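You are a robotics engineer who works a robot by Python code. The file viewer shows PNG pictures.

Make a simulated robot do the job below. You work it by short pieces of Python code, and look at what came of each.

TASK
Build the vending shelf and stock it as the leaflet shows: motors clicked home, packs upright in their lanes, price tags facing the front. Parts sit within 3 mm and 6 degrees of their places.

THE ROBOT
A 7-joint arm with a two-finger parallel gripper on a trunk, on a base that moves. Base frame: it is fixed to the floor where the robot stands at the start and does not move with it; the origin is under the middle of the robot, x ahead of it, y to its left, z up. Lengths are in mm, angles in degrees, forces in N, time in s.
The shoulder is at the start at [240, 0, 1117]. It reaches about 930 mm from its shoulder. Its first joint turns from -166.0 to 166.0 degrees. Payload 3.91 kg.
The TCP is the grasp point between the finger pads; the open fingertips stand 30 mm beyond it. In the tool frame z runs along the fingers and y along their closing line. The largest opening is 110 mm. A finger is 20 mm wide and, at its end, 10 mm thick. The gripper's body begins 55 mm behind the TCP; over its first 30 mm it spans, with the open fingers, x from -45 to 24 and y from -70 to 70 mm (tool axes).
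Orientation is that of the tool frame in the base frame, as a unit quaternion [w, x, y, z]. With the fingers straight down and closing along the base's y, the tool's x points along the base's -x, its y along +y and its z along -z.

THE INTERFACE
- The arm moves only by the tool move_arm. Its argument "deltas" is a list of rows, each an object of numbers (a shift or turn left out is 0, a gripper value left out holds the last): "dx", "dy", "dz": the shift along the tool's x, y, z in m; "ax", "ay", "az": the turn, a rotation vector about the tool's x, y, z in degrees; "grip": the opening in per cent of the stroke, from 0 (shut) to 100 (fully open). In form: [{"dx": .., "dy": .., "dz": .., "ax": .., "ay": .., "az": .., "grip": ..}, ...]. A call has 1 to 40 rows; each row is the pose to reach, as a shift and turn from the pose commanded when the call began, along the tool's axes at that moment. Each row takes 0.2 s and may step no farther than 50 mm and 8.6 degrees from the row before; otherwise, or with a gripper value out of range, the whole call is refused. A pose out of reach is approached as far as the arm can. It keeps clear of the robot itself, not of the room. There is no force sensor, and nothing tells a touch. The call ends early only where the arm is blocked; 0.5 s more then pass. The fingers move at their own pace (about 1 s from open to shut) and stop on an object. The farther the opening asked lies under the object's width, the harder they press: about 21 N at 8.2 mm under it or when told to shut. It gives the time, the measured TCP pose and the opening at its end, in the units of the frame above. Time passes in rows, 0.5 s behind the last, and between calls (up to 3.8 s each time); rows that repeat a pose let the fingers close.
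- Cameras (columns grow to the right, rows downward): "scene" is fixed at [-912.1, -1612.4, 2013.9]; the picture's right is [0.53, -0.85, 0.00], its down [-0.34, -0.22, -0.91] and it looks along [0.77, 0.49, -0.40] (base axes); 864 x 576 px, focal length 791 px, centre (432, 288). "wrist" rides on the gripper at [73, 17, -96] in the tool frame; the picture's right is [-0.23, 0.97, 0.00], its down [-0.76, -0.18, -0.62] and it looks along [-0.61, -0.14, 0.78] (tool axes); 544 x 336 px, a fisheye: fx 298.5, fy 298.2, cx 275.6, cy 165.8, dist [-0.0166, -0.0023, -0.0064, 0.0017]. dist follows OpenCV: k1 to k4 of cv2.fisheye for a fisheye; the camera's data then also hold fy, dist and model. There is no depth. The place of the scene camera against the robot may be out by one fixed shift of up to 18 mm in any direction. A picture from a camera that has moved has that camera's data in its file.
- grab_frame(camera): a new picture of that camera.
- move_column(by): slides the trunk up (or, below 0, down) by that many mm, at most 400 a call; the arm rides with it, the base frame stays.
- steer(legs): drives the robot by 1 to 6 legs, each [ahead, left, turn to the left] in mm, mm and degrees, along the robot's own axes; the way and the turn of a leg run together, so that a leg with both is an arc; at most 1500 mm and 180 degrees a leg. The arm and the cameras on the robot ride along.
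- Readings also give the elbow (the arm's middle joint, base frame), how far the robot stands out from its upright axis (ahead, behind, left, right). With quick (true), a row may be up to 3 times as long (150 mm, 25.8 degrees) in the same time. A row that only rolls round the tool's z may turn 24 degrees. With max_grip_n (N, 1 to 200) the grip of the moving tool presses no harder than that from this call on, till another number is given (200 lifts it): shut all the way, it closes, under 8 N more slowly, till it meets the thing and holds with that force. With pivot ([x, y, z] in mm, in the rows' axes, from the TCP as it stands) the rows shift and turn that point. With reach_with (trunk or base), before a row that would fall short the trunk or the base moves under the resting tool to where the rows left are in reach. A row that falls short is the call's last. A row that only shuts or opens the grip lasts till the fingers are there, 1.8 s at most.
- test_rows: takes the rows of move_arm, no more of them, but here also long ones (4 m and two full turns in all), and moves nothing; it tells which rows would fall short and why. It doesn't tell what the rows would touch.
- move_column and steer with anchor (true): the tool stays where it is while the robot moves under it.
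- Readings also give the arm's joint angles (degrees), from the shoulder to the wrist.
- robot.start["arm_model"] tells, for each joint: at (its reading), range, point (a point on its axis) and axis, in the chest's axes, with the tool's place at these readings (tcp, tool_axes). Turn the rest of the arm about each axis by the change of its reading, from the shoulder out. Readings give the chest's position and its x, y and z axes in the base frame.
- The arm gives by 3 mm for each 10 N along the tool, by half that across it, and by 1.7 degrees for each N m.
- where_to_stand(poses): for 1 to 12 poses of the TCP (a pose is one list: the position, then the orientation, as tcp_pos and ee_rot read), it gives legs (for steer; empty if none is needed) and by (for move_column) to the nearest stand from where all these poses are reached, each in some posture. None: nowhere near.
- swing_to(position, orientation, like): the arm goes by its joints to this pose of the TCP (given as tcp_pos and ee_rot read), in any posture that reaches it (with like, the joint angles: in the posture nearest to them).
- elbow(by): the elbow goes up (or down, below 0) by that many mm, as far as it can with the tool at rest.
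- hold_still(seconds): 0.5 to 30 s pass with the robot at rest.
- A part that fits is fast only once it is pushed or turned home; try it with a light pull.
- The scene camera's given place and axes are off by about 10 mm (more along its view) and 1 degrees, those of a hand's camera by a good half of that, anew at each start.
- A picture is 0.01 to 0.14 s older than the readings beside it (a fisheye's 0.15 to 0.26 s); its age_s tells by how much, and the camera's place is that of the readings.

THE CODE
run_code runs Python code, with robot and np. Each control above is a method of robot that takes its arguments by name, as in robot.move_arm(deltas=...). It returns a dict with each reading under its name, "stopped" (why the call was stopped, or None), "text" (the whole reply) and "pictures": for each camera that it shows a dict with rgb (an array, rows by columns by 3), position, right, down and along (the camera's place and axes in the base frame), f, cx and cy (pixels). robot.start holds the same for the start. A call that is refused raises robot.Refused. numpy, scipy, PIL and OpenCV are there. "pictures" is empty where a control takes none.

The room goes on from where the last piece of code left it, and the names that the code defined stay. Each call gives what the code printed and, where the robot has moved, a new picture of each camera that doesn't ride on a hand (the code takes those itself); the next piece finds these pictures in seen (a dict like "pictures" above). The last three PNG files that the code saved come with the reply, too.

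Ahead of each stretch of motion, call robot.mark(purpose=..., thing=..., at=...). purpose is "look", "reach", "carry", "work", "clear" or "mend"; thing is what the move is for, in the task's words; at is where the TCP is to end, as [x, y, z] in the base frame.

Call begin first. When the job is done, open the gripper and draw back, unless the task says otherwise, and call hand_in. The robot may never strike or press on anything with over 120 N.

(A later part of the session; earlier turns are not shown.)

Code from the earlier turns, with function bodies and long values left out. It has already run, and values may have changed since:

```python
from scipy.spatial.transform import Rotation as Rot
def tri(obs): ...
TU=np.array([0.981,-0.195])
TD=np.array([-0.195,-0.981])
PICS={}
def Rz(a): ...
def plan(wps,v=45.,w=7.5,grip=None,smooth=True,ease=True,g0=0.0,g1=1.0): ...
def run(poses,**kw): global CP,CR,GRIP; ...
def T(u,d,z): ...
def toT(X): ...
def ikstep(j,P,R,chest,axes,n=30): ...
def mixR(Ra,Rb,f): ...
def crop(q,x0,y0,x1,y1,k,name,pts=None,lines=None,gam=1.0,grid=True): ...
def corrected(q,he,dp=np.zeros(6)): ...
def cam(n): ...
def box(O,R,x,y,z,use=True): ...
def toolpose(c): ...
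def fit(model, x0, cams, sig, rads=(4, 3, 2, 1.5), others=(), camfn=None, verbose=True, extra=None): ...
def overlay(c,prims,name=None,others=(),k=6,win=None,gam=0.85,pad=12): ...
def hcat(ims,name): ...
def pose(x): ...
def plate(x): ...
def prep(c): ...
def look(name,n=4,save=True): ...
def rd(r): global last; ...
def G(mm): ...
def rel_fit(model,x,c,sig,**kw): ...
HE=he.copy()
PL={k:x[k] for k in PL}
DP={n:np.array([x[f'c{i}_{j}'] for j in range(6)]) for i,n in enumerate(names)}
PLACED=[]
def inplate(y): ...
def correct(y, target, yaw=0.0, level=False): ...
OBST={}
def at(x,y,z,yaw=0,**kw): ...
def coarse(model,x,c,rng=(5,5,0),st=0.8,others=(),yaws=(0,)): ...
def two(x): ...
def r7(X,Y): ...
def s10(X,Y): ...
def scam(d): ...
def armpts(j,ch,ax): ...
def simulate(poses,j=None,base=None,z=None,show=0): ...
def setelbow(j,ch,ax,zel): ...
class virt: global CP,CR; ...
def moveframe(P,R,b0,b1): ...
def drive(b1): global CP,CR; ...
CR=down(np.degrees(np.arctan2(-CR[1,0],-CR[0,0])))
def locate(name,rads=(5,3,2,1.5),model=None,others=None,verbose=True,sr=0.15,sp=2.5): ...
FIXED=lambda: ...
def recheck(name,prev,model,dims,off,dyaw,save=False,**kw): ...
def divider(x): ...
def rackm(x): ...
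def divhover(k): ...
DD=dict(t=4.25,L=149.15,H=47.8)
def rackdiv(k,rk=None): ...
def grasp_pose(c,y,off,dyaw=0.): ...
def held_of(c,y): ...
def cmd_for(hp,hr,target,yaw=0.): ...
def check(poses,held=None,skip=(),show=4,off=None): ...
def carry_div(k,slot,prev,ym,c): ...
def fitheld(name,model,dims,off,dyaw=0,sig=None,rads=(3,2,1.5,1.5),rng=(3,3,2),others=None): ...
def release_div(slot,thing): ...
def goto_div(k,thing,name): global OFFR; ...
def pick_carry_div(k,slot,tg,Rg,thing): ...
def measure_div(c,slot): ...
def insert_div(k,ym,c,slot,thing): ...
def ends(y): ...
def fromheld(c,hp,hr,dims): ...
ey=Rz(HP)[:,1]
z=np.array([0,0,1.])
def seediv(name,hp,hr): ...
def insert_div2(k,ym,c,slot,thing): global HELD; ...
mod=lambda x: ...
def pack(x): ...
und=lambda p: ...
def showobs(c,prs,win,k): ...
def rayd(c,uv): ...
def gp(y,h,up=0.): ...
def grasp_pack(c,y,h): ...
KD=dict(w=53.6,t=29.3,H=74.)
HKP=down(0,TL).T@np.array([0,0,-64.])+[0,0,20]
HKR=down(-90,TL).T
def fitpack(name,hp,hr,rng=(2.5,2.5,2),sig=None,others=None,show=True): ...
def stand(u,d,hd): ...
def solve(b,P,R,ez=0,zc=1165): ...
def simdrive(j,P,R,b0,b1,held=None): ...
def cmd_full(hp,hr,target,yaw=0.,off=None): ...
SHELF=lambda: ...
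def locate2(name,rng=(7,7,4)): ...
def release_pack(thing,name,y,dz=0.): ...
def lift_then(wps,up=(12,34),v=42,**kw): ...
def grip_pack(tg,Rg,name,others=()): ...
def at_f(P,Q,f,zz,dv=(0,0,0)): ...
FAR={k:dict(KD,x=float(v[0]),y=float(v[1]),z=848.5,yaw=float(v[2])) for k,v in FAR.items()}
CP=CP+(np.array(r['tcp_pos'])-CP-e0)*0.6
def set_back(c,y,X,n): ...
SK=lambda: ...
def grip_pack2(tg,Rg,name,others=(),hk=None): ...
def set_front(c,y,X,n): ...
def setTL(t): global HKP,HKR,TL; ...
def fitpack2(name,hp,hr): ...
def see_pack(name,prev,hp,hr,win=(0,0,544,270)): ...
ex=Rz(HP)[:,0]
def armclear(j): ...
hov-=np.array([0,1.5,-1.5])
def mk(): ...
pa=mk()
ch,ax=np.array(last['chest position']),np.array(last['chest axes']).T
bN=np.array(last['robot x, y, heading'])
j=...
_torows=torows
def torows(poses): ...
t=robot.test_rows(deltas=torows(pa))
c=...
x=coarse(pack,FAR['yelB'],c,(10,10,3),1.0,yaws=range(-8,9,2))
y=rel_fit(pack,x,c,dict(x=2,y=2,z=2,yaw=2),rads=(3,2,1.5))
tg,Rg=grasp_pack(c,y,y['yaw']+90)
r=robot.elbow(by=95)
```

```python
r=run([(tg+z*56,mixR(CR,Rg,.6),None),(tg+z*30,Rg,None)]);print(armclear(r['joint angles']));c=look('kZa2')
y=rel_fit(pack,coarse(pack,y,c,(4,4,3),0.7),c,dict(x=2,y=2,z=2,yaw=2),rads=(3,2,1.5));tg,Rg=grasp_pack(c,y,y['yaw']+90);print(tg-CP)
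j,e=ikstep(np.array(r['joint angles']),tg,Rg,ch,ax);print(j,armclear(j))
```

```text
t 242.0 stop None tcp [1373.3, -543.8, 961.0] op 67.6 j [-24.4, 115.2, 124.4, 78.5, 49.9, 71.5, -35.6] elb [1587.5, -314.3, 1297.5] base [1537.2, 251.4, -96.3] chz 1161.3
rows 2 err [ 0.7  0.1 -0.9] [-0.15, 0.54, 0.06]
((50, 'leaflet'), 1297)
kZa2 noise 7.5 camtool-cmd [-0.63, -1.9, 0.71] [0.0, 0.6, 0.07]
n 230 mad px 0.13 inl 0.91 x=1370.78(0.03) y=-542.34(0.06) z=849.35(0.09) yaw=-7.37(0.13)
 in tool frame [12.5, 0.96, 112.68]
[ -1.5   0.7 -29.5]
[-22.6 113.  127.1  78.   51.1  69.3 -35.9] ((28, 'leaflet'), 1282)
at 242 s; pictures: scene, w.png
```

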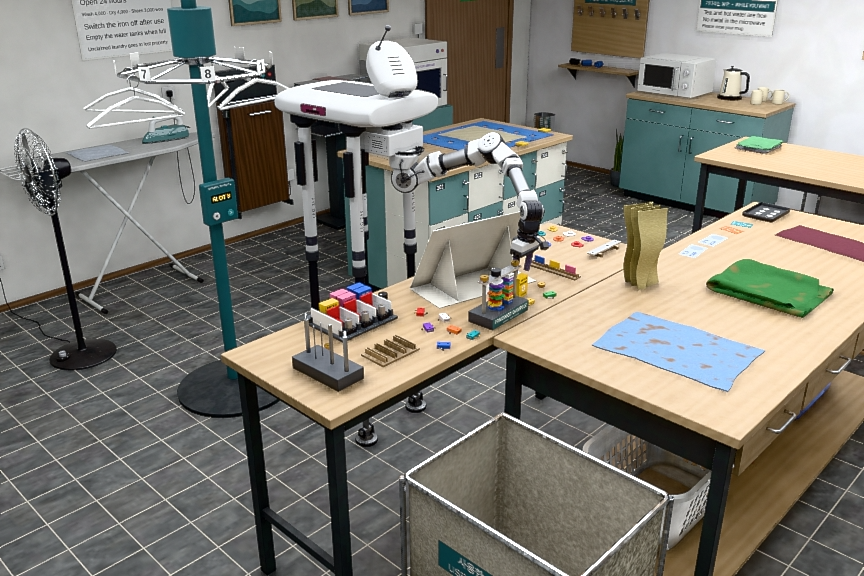

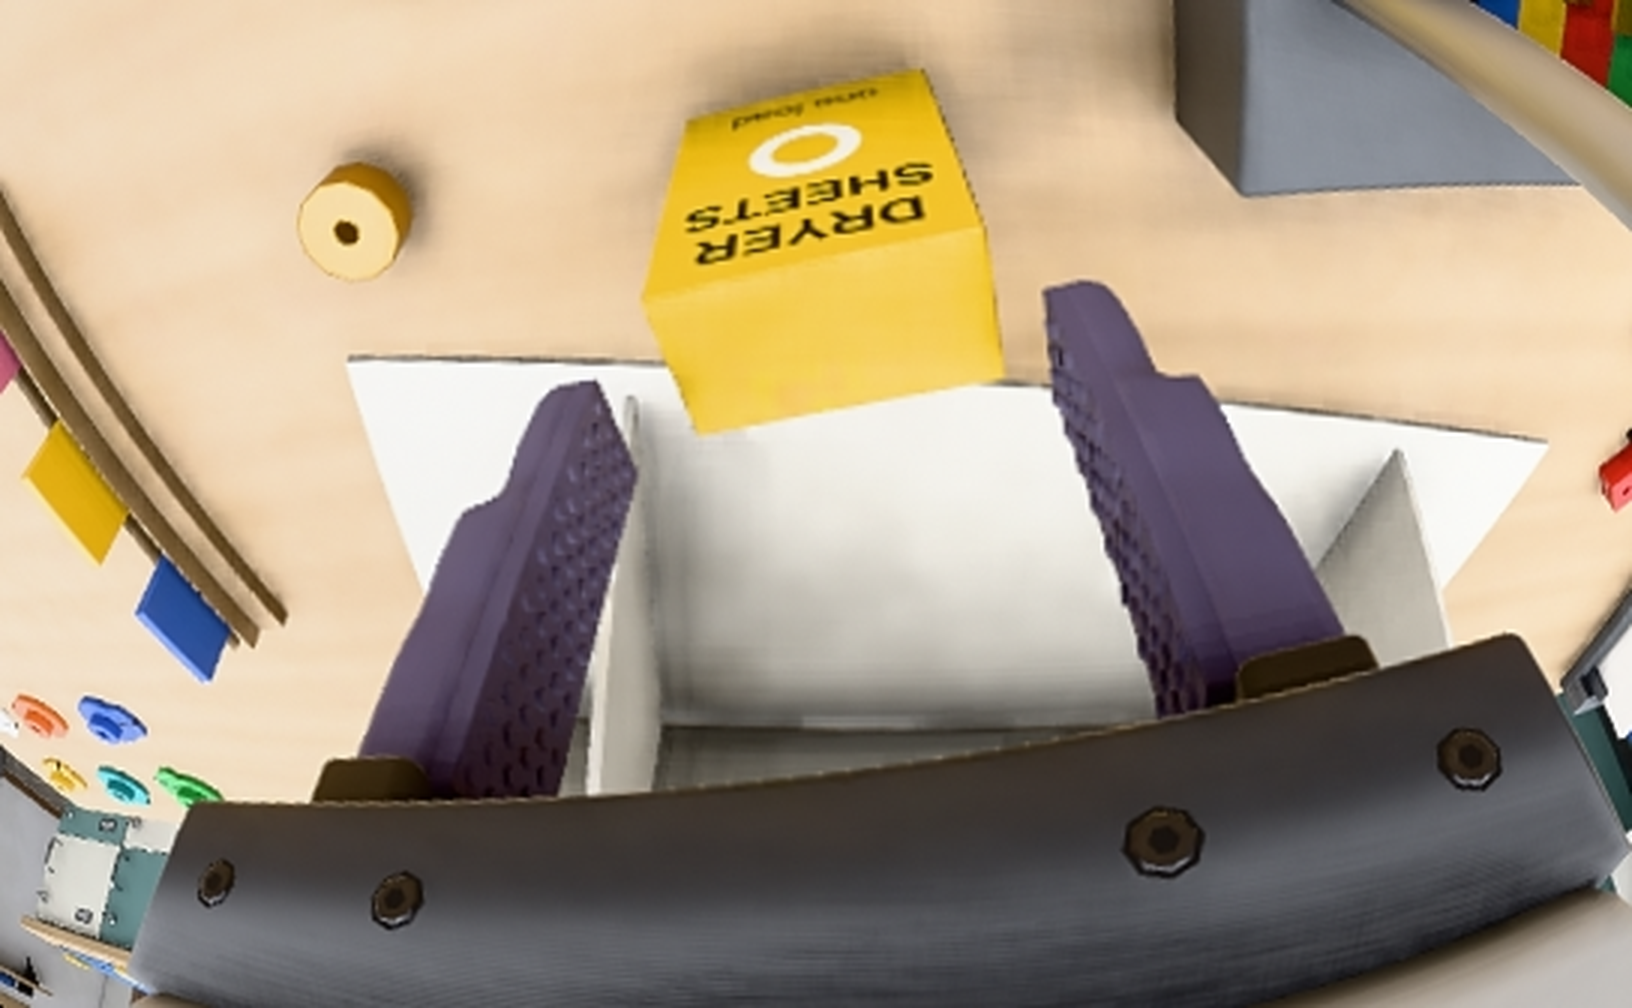

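```python
r=run([(tg+z*12,Rg,G(65)),(tg+z*.7,Rg,G(63)),(tg+z*.7,Rg,G(43))]);print(armclear(r['joint angles']));look('kZb',save=False)
c,y=fitpack('kZb',HKP,HKR,rng=(3,3,3),others=[]);hp,hr=held_of(c,y);OBST.pop('yelB',None);overlay(c,pack(y),'c2',k=4)
OFF=np.array([3.5,0.5,2.0])
tg,Rg=cmd_full(hp,hr,(-70,79,75),yaw=180);print(np.degrees(np.arctan2(-Rg[1,0],-Rg[0,0])))
P=CP.copy();td=np.r_[TD,0];tu=np.r_[TU,0]
pa=plan([(P+z*45+td*3+tu*2,None),(P+z*150+td*8+tu*2,None),(T(890,365,1195),mixR(CR,Rg,.3)),(T(735,232,1232),mixR(CR,Rg,.6)),(T(560,110,1150),Rg),(at_f(tg,T(560,110,0),.1,tg[2]+32),Rg),(tg,Rg)],v=46)
d=check(pa,PICS['kZb']['held'],show=3);d2=check(pa[2:],PICS['kZb']['held'],skip=SK());simulate(pa)
t=robot.test_rows(deltas=torows(pa));print(t['text'][:300])
```

```text
t 243.2 stop None tcp [1371.4, -542.6, 934.1] op 52.1 j [-25.3, 109.7, 120.8, 78.5, 57.1, 72.5, -38.7] elb [1594.7, -322.9, 1266.9] base [1537.2, 251.4, -96.3] chz 1162.9
rows 3 err [0.3 0.6 1. ] [-0.14, 0.23, 0.11]
((24, 'leaflet'), 1267)
kZb noise 7.8 camtool-cmd [-1.71, -1.81, 0.78] [-0.07, 0.17, -0.08]
n 222 mad px 0.2 inl 0.91 x=1369.56(0.07) y=-542.09(0.06) z=848.02(0.08) yaw=173.00(0.13) rx=0.26(0.08) ry=-0.48(0.07)
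 in tool frame [9.03, 0.82, 85.48]
 in plate [533.94, -248.27, -13.07] [-174.95, -0.48, 0.26]
77.95673632651247
clear [(('example', 'body'), (7.9, 0)), (('yellow pack (back row)', 'held'), (8.3, 22)), (('pink pack (front row)', 'held'), (14.8, 22))]
clear [(('example', 'body'), (10.3, 0)), (('leaflet', 'held'), (17.1, 11)), (('example', 'fing'), (40.8, 0)), (('example', 'held'), (43.6, 0))]
arm clear (34, 'leaflet', 0) err 0.0 jmin [-26.8 110.4  84.1  44.2  36.6  74.7 -89. ] jmax [ 55.7 124.  132.1  89.9  56.1 102.  -35.7]
every row is in reach
at 243 s; pictures: scene, c2.png
```

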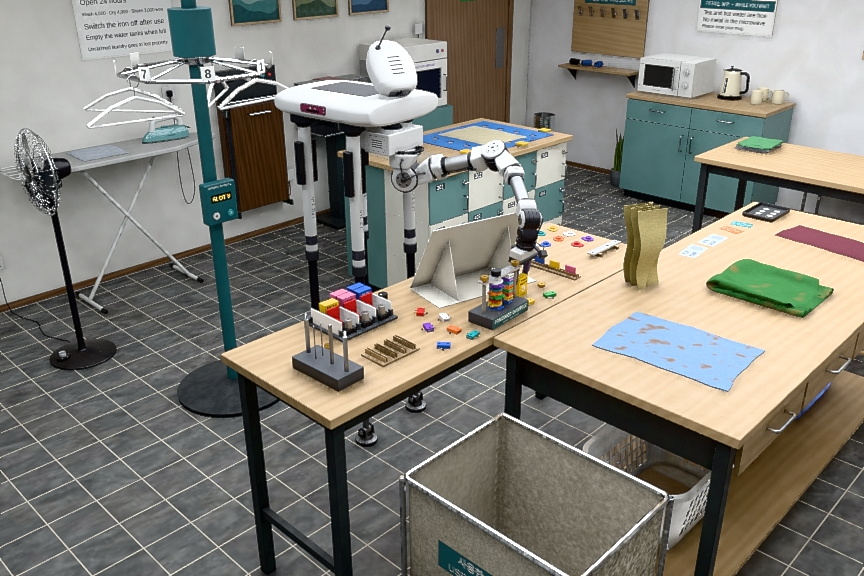

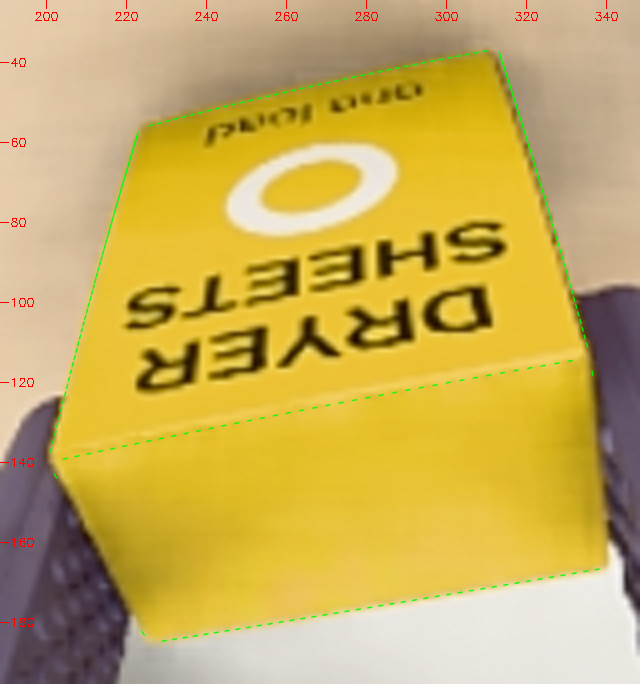

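```python
hr=hr@Rz(180)
pa=plan([(P+z*45+td*3+tu*2,None),(P+z*160+td*8+tu*2,None),(T(890,365,1212),mixR(CR,Rg,.3)),(T(735,232,1245),mixR(CR,Rg,.6)),(T(560,110,1165),Rg),(at_f(tg,T(560,110,0),.1,tg[2]+34),Rg),(tg,Rg)],v=46)
d2=check(pa[2:],PICS['kZb']['held'],skip=SK()+['example']);d=check(pa,PICS['kZb']['held'],show=3)
t=robot.test_rows(deltas=torows(pa));print(t['text'][:300])
if d2>24 and d>5 and 'every row' in t['text']:
    robot.mark(purpose='carry',thing='yellow pack (front row)',at=(tg-z*75).round().tolist())
    r=run(pa);c,y=see_pack('kZc','kZb',hp,hr)
```

```text
clear [(('leaflet', 'held'), (29.2, 11)), (('leaflet', 'body'), (52.4, 0)), (('leaflet', 'fing'), (65.9, 0)), (('timer', 'body'), (168.0, 20))]
clear [(('example', 'body'), (7.9, 0)), (('yellow pack (back row)', 'held'), (8.3, 22)), (('pink pack (front row)', 'held'), (15.0, 22))]
every row is in reach
t 248.3 stop None tcp [842.6, -99.3, 1022.4] op 52.1 j [49.7, 99.0, 97.9, 44.9, 70.1, 91.7, -88.7] elb [1194.8, -156.9, 1212.7] base [1537.2, 251.4, -96.3] chz 1160.6
rows 23 err [0.1 0.3 2.4] [-0.2, 0.4, 0.33]
kZc noise 3.6 camtool-cmd [-1.25, -1.59, 0.9] [-0.18, 0.39, 0.25]
n 811 mad px 0.35 inl 0.77 c0=4.15(0.14) c1=3.27(0.21) c2=1.73(0.12) c3=-0.74(0.05) c4=-0.17(0.04) c5=-0.20(0.03)
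 tool-cmd [3.38, 0.58, 1.78] [-0.91, 0.22, 0.06]
n 178 mad px 0.15 inl 0.92 x=846.69(0.08) y=-97.69(0.05) z=935.96(0.09) yaw=-11.62(0.13) rx=-1.57(0.08) ry=0.24(0.08)
 in tool frame [9.49, 0.82, 85.29]
 in plate [-70.19, 77.18, 74.87] [0.43, 0.24, -1.57]
at 248 s; pictures: scene, c1.png
```

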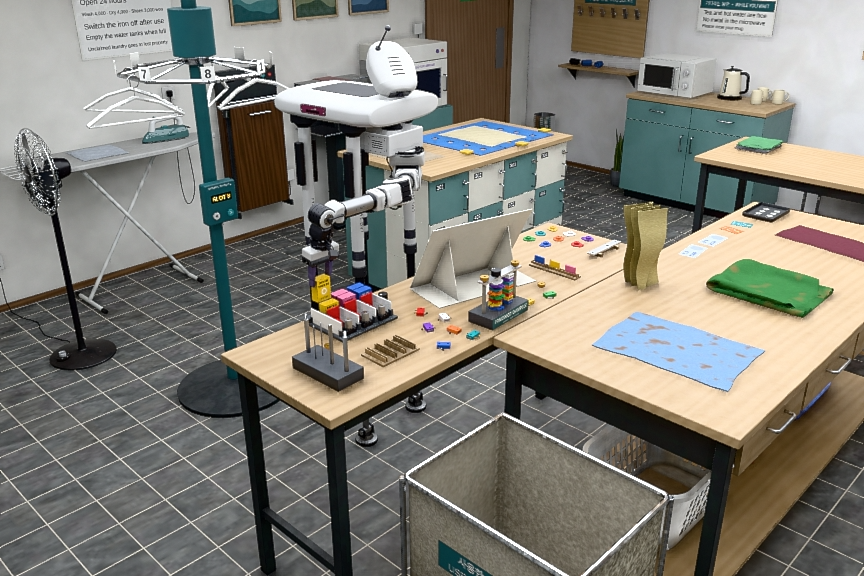

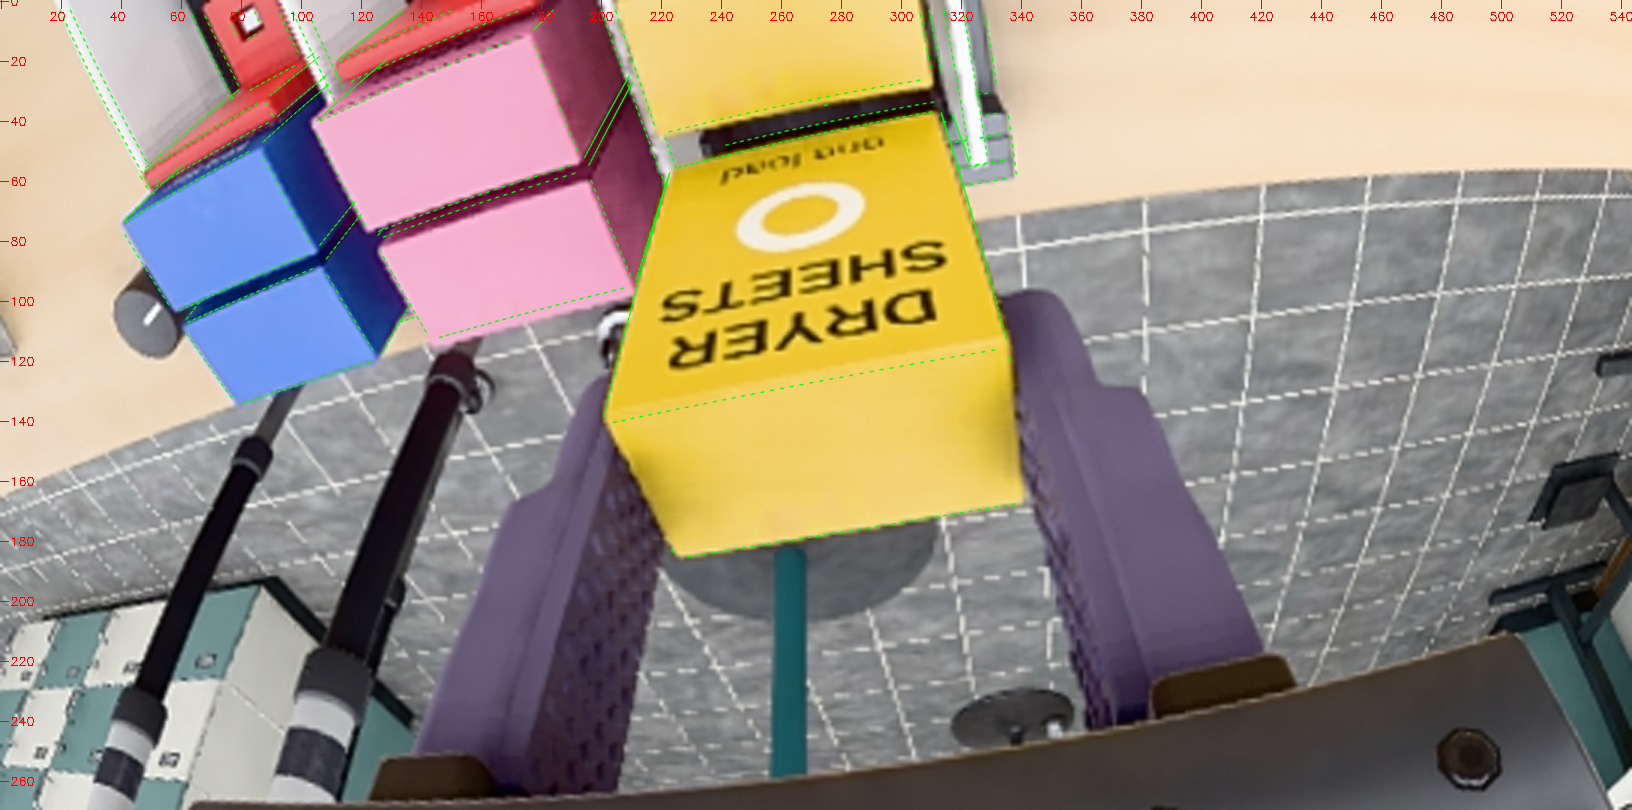

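```python
NP=len(PLACED);print(NP)
PK={'pb':(0.5,41.7,.1),'bb':(70.2,40.4,-.4),'yb':(-69.9,40.9,-.9),'bf':(70.7,73.7,-.1),'pf':(.3,74,-.1)}
def packs(x,keys): return sum([pack(at(x[k+'x'],x[k+'y'],0,x[k+'a'],w=x['w'],t=x['t'],H=x['H'])) for k in keys],[])
def divs(x): return sum([divider(at(s+x[f'dx{s}'],x[f'dy{s}'],0,0,**DD,ry=x[f'dr{s}'])) for s in(105,35,-35,-105)],[])
def bundle(names,keys,x0=None,rads=(2.5,2,1.5,1.5),extra_model=None):
    x=dict(KD);sig=dict(w=.3,t=.4,H=.5)
    for k in keys:
        for s,v,sg in zip('xya',PK[k],(1.5,1.5,1)): x[k+s]=v;sig[k+s]=sg
    for s in(105,35,-35,-105): x.update({f'dx{s}':0,f'dy{s}':14.6,f'dr{s}':0});sig.update({f'dx{s}':.3,f'dy{s}':.5,f'dr{s}':1.5})
    if x0: x.update({k:v for k,v in x0.items() if k in x})
    bases=[prep(dict(PICS[n])) for n in names]
    for i,n in enumerate(names):
        for j in range(6): x[f'c{i}_{j}']=float(DP[n][j]) if j<3 else (-.1,0,.2)[j-3];sig[f'c{i}_{j}']=2.5 if j<3 else 0.12
    cf=lambda x,i:corrected(bases[i],HE,np.array([x[f'c{i}_{j}'] for j in range(6)]))
    stat=plate(PL)+sum(PLACED[:6],[]);mod=lambda x:stat+divs(x)+packs(x,keys)
    x=fit(mod,x,bases,sig,rads=rads,camfn=cf,verbose=False)
    print({k:round(x[k],2) for k in('w','t','H')});
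    for k in keys: print(k,[round(x[k+s],1) for s in'xya'])
    for s in(105,35,-35,-105): print(s,[round(x[f'{a}{s}'],1) for a in('dx','dy','dr')])
    for i,n in enumerate(names): DP[n]=np.array([x[f'c{i}_{j}'] for j in range(6)]);print(n,DP[n].round(2).tolist())
    return x,mod,[cf(x,i) for i in range(len(names))]
DP['kZc']=np.array([4.0,1.3,1.2,-.1,0,.2])
XB,mod,cs=bundle(['kQg','kZc'],list(PK),rads=(3.5,2.5,2,1.5,1.5))
overlay(cs[1],mod(XB),'c1',k=4,win=(10,0,360,150));overlay(cs[0],mod(XB),'c2',k=3,win=(60,0,520,270))
```

```text
15
{'w': 53.46, 't': 29.23, 'H': 74.5}
pb [0.8, 40.7, -0.7]
bb [69.6, 40.4, -0.6]
yb [-69.8, 41.1, -1.4]
bf [71.2, 73.7, -0.6]
pf [0.9, 74.9, -0.1]
105 [-0.0, 14.0, 0.6]
35 [-0.4, 13.8, 3.1]
-35 [-0.1, 14.9, -0.1]
-105 [-0.1, 14.2, -0.4]
kQg [1.1, -0.31, 0.08, -0.1, -0.17, 0.18]
kZc [4.36, 0.04, 1.76, -0.11, -0.19, 0.23]
at 248 s; pictures: c1.png, c2.png
```

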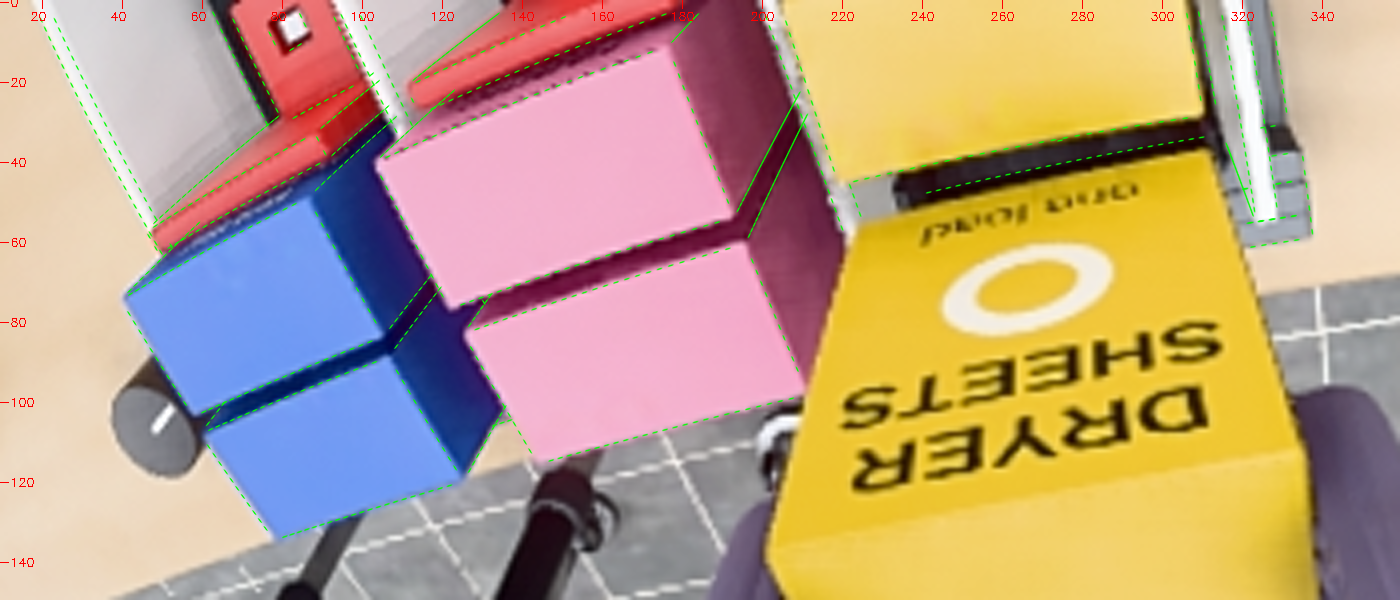

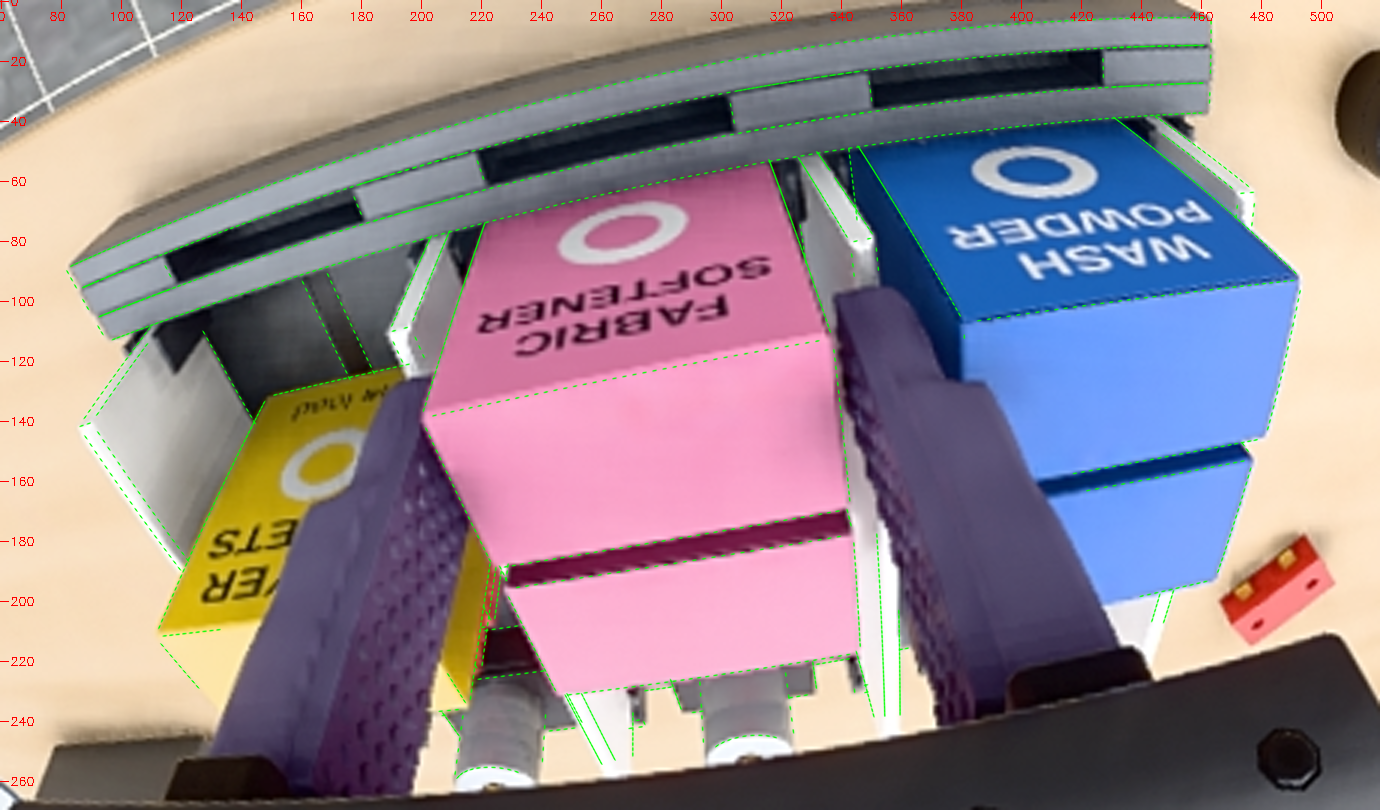

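```python
KD=dict(w=53.5,t=29.25,H=74.3)
for k in PK: PK[k]=tuple(XB[k+s] for s in'xya')
dd=divs(XB);PLACED[6:]=[[p] for p in dd]+[packs(XB,[k]) for k in PK]
def locate2(name,rng=(5,5,3)):
    base=prep(dict(PICS[name]));c0=prep(corrected(base,HE,np.array([0,0,0,-.1,-.1,.2])));pr=SHELF()
    def moved(x): return [(k,cc+np.array([x['x'],x['y'],x['z']]),h,R,u) for k,cc,h,R,u in pr]
    x=coarse(moved,dict(x=-2.5,y=0.,z=-0.5,yaw=0),c0,rng,0.7)
    x0=dict(c0=-x['x'],c1=-x['y'],c2=-x['z'],c3=-.1,c4=-.1,c5=.2);sig={f'c{j}':(2.5 if j<3 else 0.08) for j in range(6)}
    cf=lambda x,i:corrected(base,HE,np.array([x[f'c{j}'] for j in range(6)]))
    x=fit(lambda x:pr,x0,[base],sig,rads=(3,2,1.5,1.5),camfn=cf)
    DP[name]=np.array([x[f'c{j}'] for j in range(6)]);c=cf(x,0);P,R=toolpose(c)
    print(' tool-cmd',(P-base['CP']).round(2).tolist(),np.degrees(Rot.from_matrix(R@base['CR'].T).as_rotvec()).round(2).tolist());return c
locate2('kZc');c=prep(cam('kZc'));y=fromheld(c,hp,hr,KD);print(inplate(y))
P1,R1=correct(y,(-70,76.5,58),level=True);P2,_=correct(y,(-70,74.8,22),level=True)
r=run(plan([(P1,R1),(P2,R1)],v=20));c,y2=see_pack('kZe','kZc',hp,hr);y=fromheld(c,hp,hr,KD);print(inplate(y))
```

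```text
n 897 mad px 0.25 inl 0.85 c0=4.36(0.11) c1=0.03(0.14) c2=1.76(0.09) c3=-0.10(0.04) c4=-0.19(0.03) c5=0.23(0.02)
 tool-cmd [3.07, -1.56, 2.64] [-0.28, 0.2, 0.48]
(array([-70.2,  76.4,  75.6]), array([ 0.9,  0.1, -0.3]))
t 249.5 stop None tcp [842.3, -102.4, 970.0] op 52.1 j [49.8, 94.9, 99.5, 44.9, 71.7, 88.1, -86.8] elb [1191.1, -160.5, 1185.9] base [1537.2, 251.4, -96.3] chz 1160.5
rows 4 err [ 0.2 -0.8  3.7] [-0.33, 0.33, 0.14]
kZe noise 4.6 camtool-cmd [-1.31, -2.52, 3.42] [-0.3, 0.33, -0.07]
n 1275 mad px 0.29 inl 0.77 c0=3.20(0.06) c1=0.24(0.08) c2=-0.74(0.05) c3=-0.19(0.03) c4=-0.04(0.02) c5=0.17(0.01)
 tool-cmd [1.72, -2.42, 2.46] [-0.49, 0.29, 0.1]
n 105 mad px 0.21 inl 0.83 x=845.48(0.20) y=-100.71(0.36) z=882.59(0.11) yaw=-12.73(0.22) rx=0.01(0.34) ry=-0.00(0.14)
 in tool frame [8.52, 0.41, 85.85]
 in plate [-70.74, 73.97, 21.51] [-0.68, -0.0, 0.01]
(array([-71.2,  73.4,  21.8]), array([-0.4,  0. , -0.2]))
at 249 s; pictures: scene, c1.png
```

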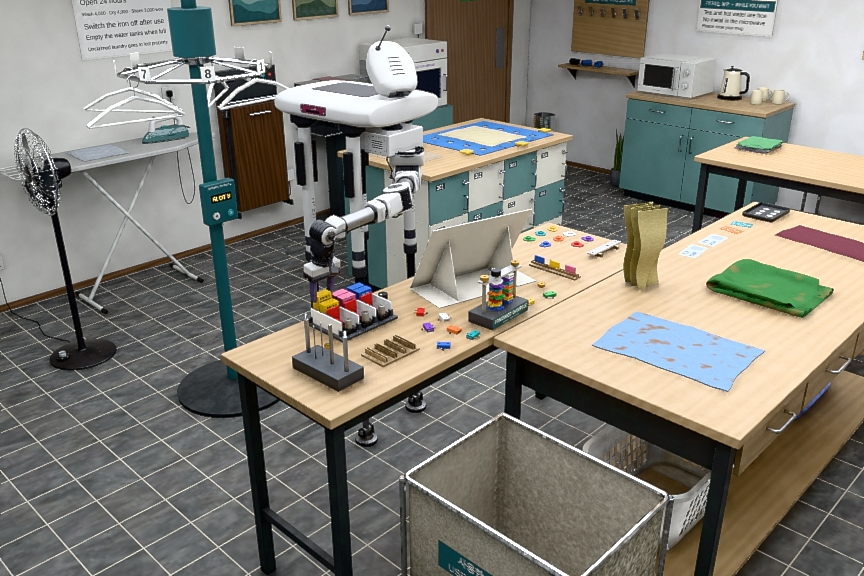

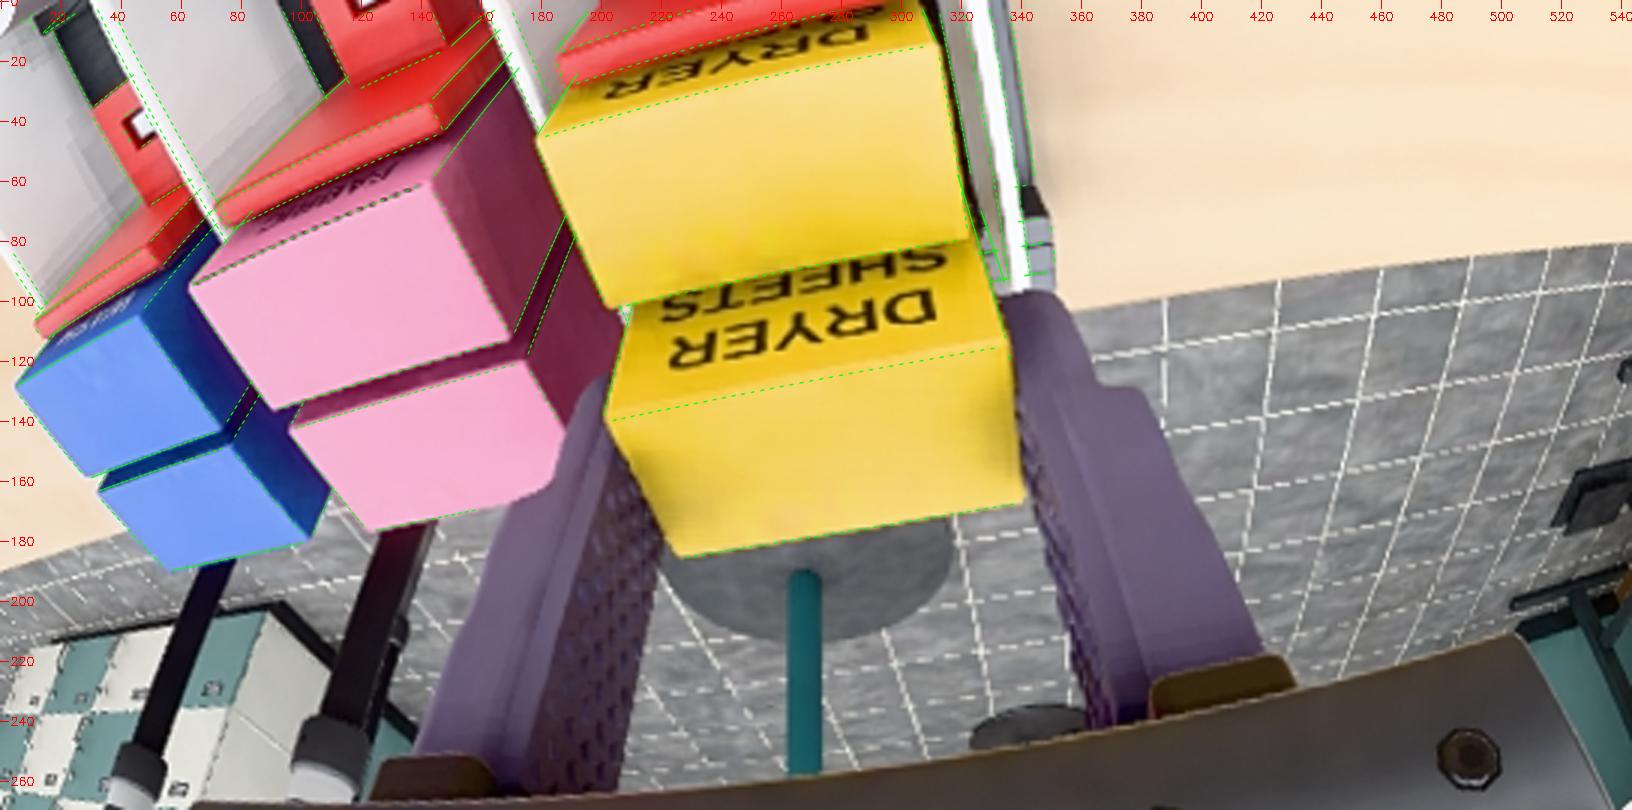

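```python
P1,R1=correct(y,(-70.2,73.3,0),level=True)
r=run([(P1+z*h,R1,None) for h in(17.5,11,4,-1.3)]);c,y2=see_pack('kZf','kZe',hp,hr);y=fromheld(c,hp,hr,KD);print(inplate(y))
```

```text
t 250.6 stop None tcp [841.0, -103.0, 946.1] op 52.1 j [49.4, 93.1, 100.0, 45.1, 72.3, 86.1, -86.9] elb [1190.1, -160.8, 1173.6] base [1537.2, 251.4, -96.3] chz 1160.6
rows 4 err [-1.9 -0.8  2.9] [-0.19, 0.68, 0.11]
kZf noise 7.3 camtool-cmd [-2.55, -3.13, 3.44] [-0.18, 0.65, 0.15]
n 1265 mad px 0.33 inl 0.72 c0=3.67(0.05) c1=-0.77(0.06) c2=1.14(0.05) c3=0.00(0.03) c4=0.04(0.02) c5=0.23(0.01)
 tool-cmd [0.76, -3.75, 4.56] [-0.17, 0.69, 0.38]
n 56 mad px 0.16 inl 0.91 x=844.29(0.31) y=-102.14(0.53) z=861.78(0.23) yaw=-11.90(0.27) rx=0.26(0.42) ry=0.60(0.21)
 in tool frame [8.85, 0.85, 85.63]
 in plate [-71.6, 72.32, 0.69] [0.15, 0.6, 0.26]
(array([-71.6,  72.1,   0.8]), array([0.3, 0.5, 0.2]))
at 251 s; pictures: scene, c1.png
```

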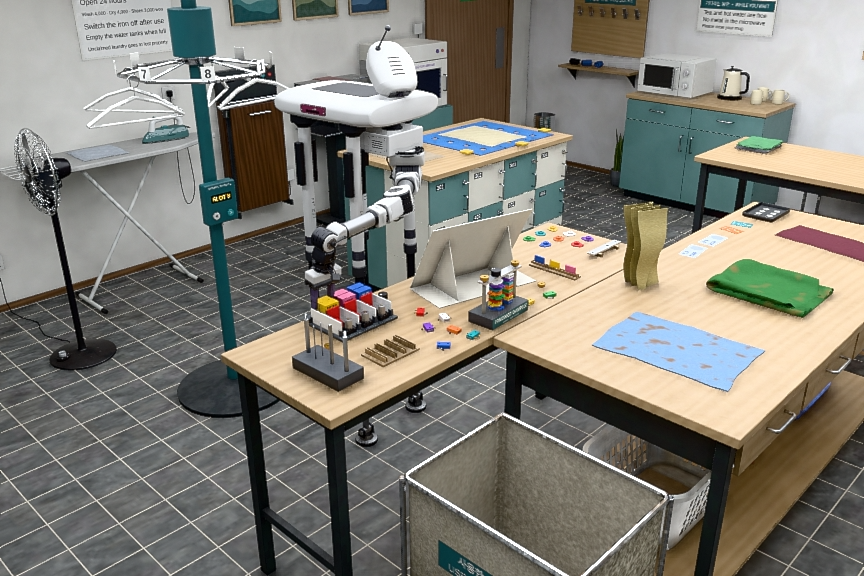

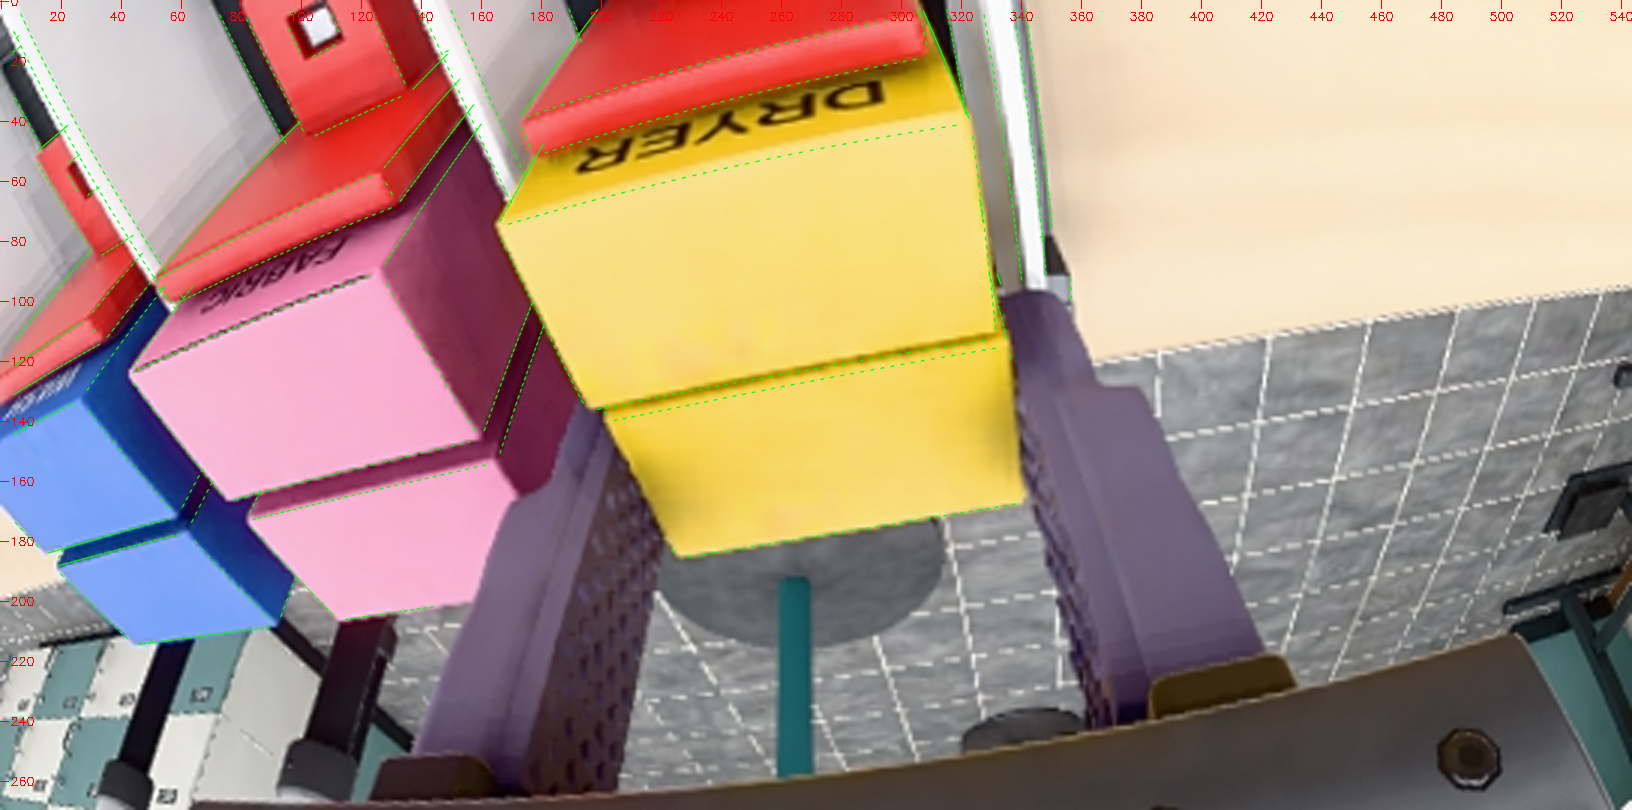

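```python
P=CP+ex*1.2+ey*0.9;R=CR.copy()
r=run([(P+z*2.6,R,None),(P+z*0.0,R,None)]);c,y2=see_pack('kZh','kZf',hp,hr);y=fromheld(c,hp,hr,KD);print(inplate(y))
```

```text
t 251.3 stop None tcp [843.8, -101.4, 947.2] op 52.1 j [49.2, 93.1, 99.9, 45.7, 72.3, 86.0, -87.3] elb [1192.9, -164.7, 1172.9] base [1537.2, 251.4, -96.3] chz 1160.6
rows 2 err [-0.4  0.2  4. ] [-0.2, 0.52, 0.1]
kZh noise 7.0 camtool-cmd [-2.59, -2.46, 3.23] [-0.1, 0.52, 0.12]
n 1235 mad px 0.31 inl 0.74 c0=4.28(0.04) c1=-0.43(0.07) c2=0.56(0.05) c3=-0.06(0.03) c4=0.20(0.02) c5=0.13(0.02)
 tool-cmd [1.26, -2.88, 3.59] [-0.15, 0.72, 0.25]
n 47 mad px 0.15 inl 0.98 x=846.06(0.34) y=-100.64(0.53) z=860.93(0.23) yaw=-12.12(0.27) rx=0.35(0.42) ry=0.58(0.22)
 in tool frame [8.88, 0.9, 85.51]
 in plate [-70.19, 74.16, -0.16] [-0.07, 0.58, 0.35]
(array([-70.1,  74. ,  -0.1]), array([0.1, 0.5, 0.2]))
at 251 s; pictures: scene, c1.png
```

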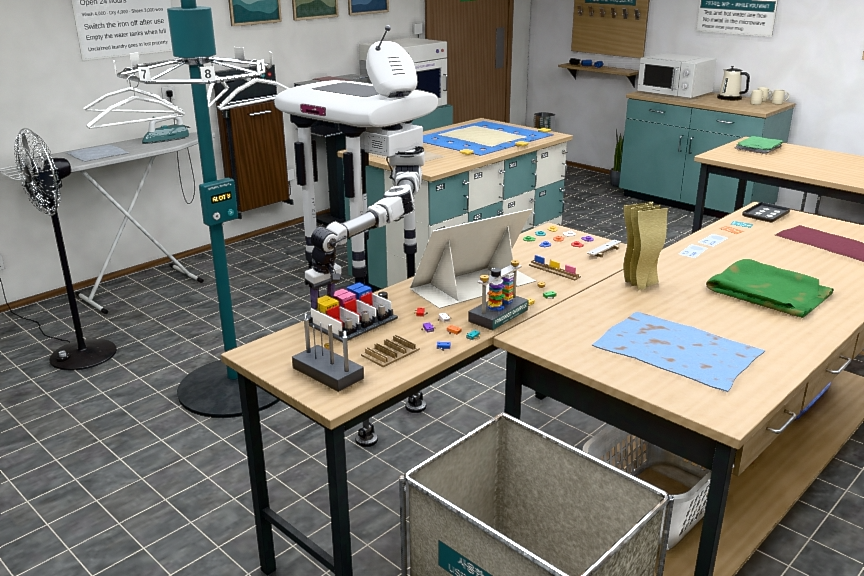

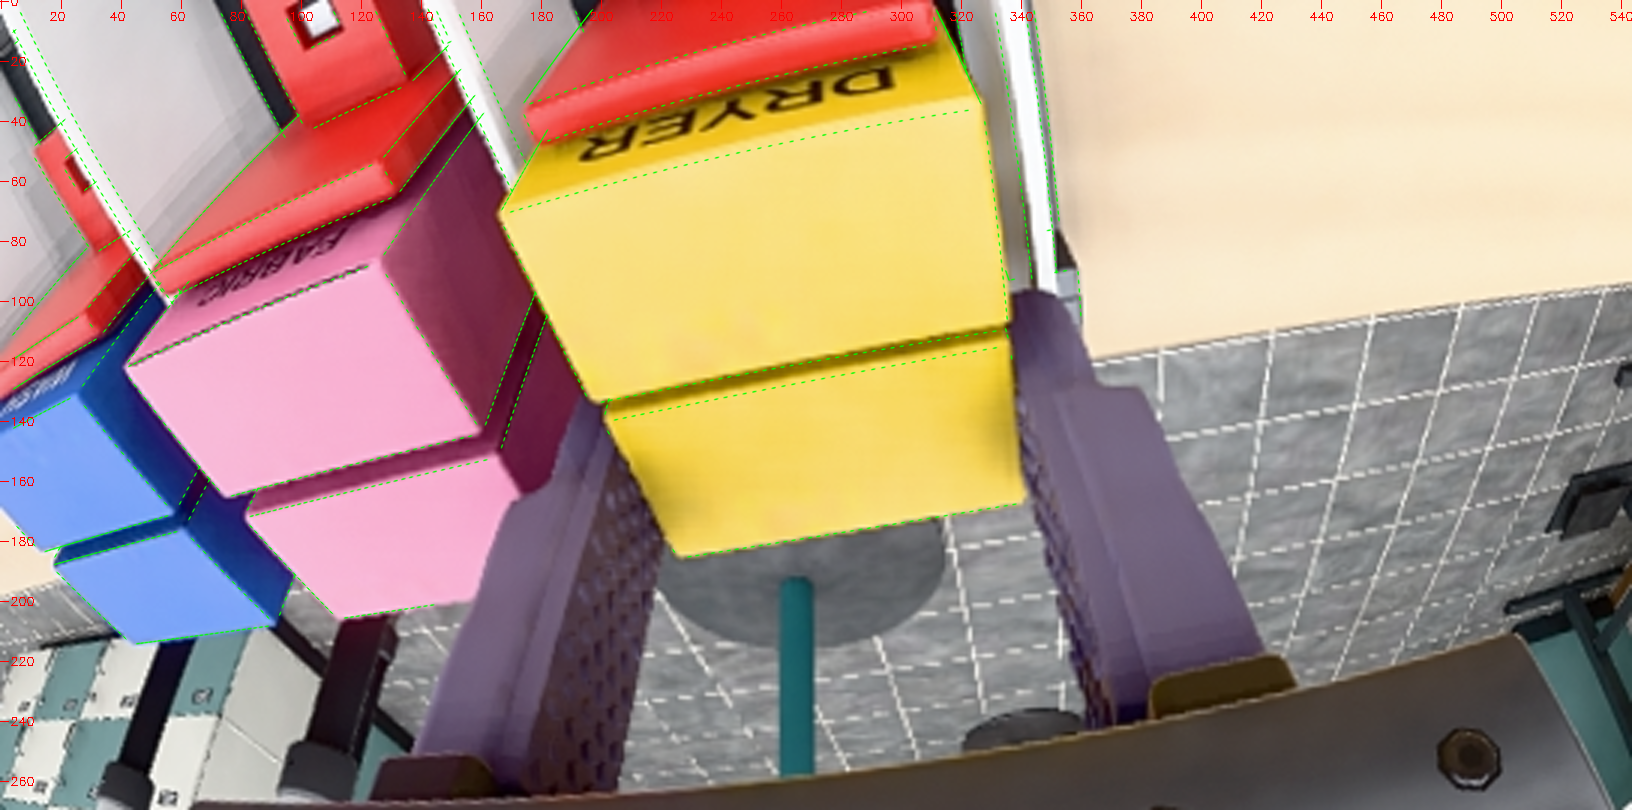

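```python
robot.mark(purpose='clear',thing='yellow pack (front row)',at=CP.round().tolist())
r=run([(CP+z*0.5,CR.copy(),G(58.5))]);look('kZg',save=False);PK['yf']=(-70.1,74.,0.)
PLACED.append(pack(at(-70.1,74,0,0,**KD)));OBST['yellow pack (front row)']=PLACED[-1];locate2('kZg')
def tag(x):
    O,R=pose(x);return [box(O,R,(-x['w']/2,x['w']/2),(-x['t']/2,x['t']/2),(0,x['H']),0.01)]
cz,cc_,cp=cam('kZa'),cam('kCa'),cam('pCa')
# top-face centres
obs={'blue':[(cp,121,170),(cz,78,188)],'yellow':[(cp,78,212),(cz,47,146),(cc_,165,32)],'pink':[(cp,53,239),(cz,13,99),(cc_,88,76)]}
TC={}
for k,o in obs.items(): X,e=tri(o);TC[k]=X;print(k,X,np.round(e,1),toT(X))
hcat([crop(cz,0,35,130,215,5,None),crop(cp,35,75,200,255,5,None)],'c1');crop(cc_,55,0,340,110,5,'c2')
```

```text
t 252.2 stop None tcp [844.0, -102.0, 946.4] op 59.2 j [49.1, 93.1, 100.0, 46.0, 72.3, 85.9, -87.4] elb [1192.5, -163.9, 1174.4] base [1537.2, 251.4, -96.3] chz 1160.5
rows 1 err [-0.2 -0.4  2.7] [-0.2, 0.52, 0.1]
kZg noise 1.5 camtool-cmd [-2.91, -2.11, 1.76] [-0.06, 0.55, 0.1]
n 1314 mad px 0.35 inl 0.77 c0=4.50(0.04) c1=0.40(0.06) c2=0.06(0.04) c3=-0.35(0.03) c4=0.13(0.02) c5=0.00(0.02)
 tool-cmd [1.42, -2.17, 1.27] [-0.41, 0.68, 0.1]
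blue [1649.  -490.4  887.8] [1. 1.] [1216.1  279.7  887.8]
yellow [1633.3 -557.7  886.9] [1.  0.8 1.3] [1213.9  348.9  886.9]
pink [1619.  -625.3  888.8] [0.6 0.3 0.6] [1213.   417.9  888.8]
at 252 s; pictures: scene, c1.png, c2.png
```

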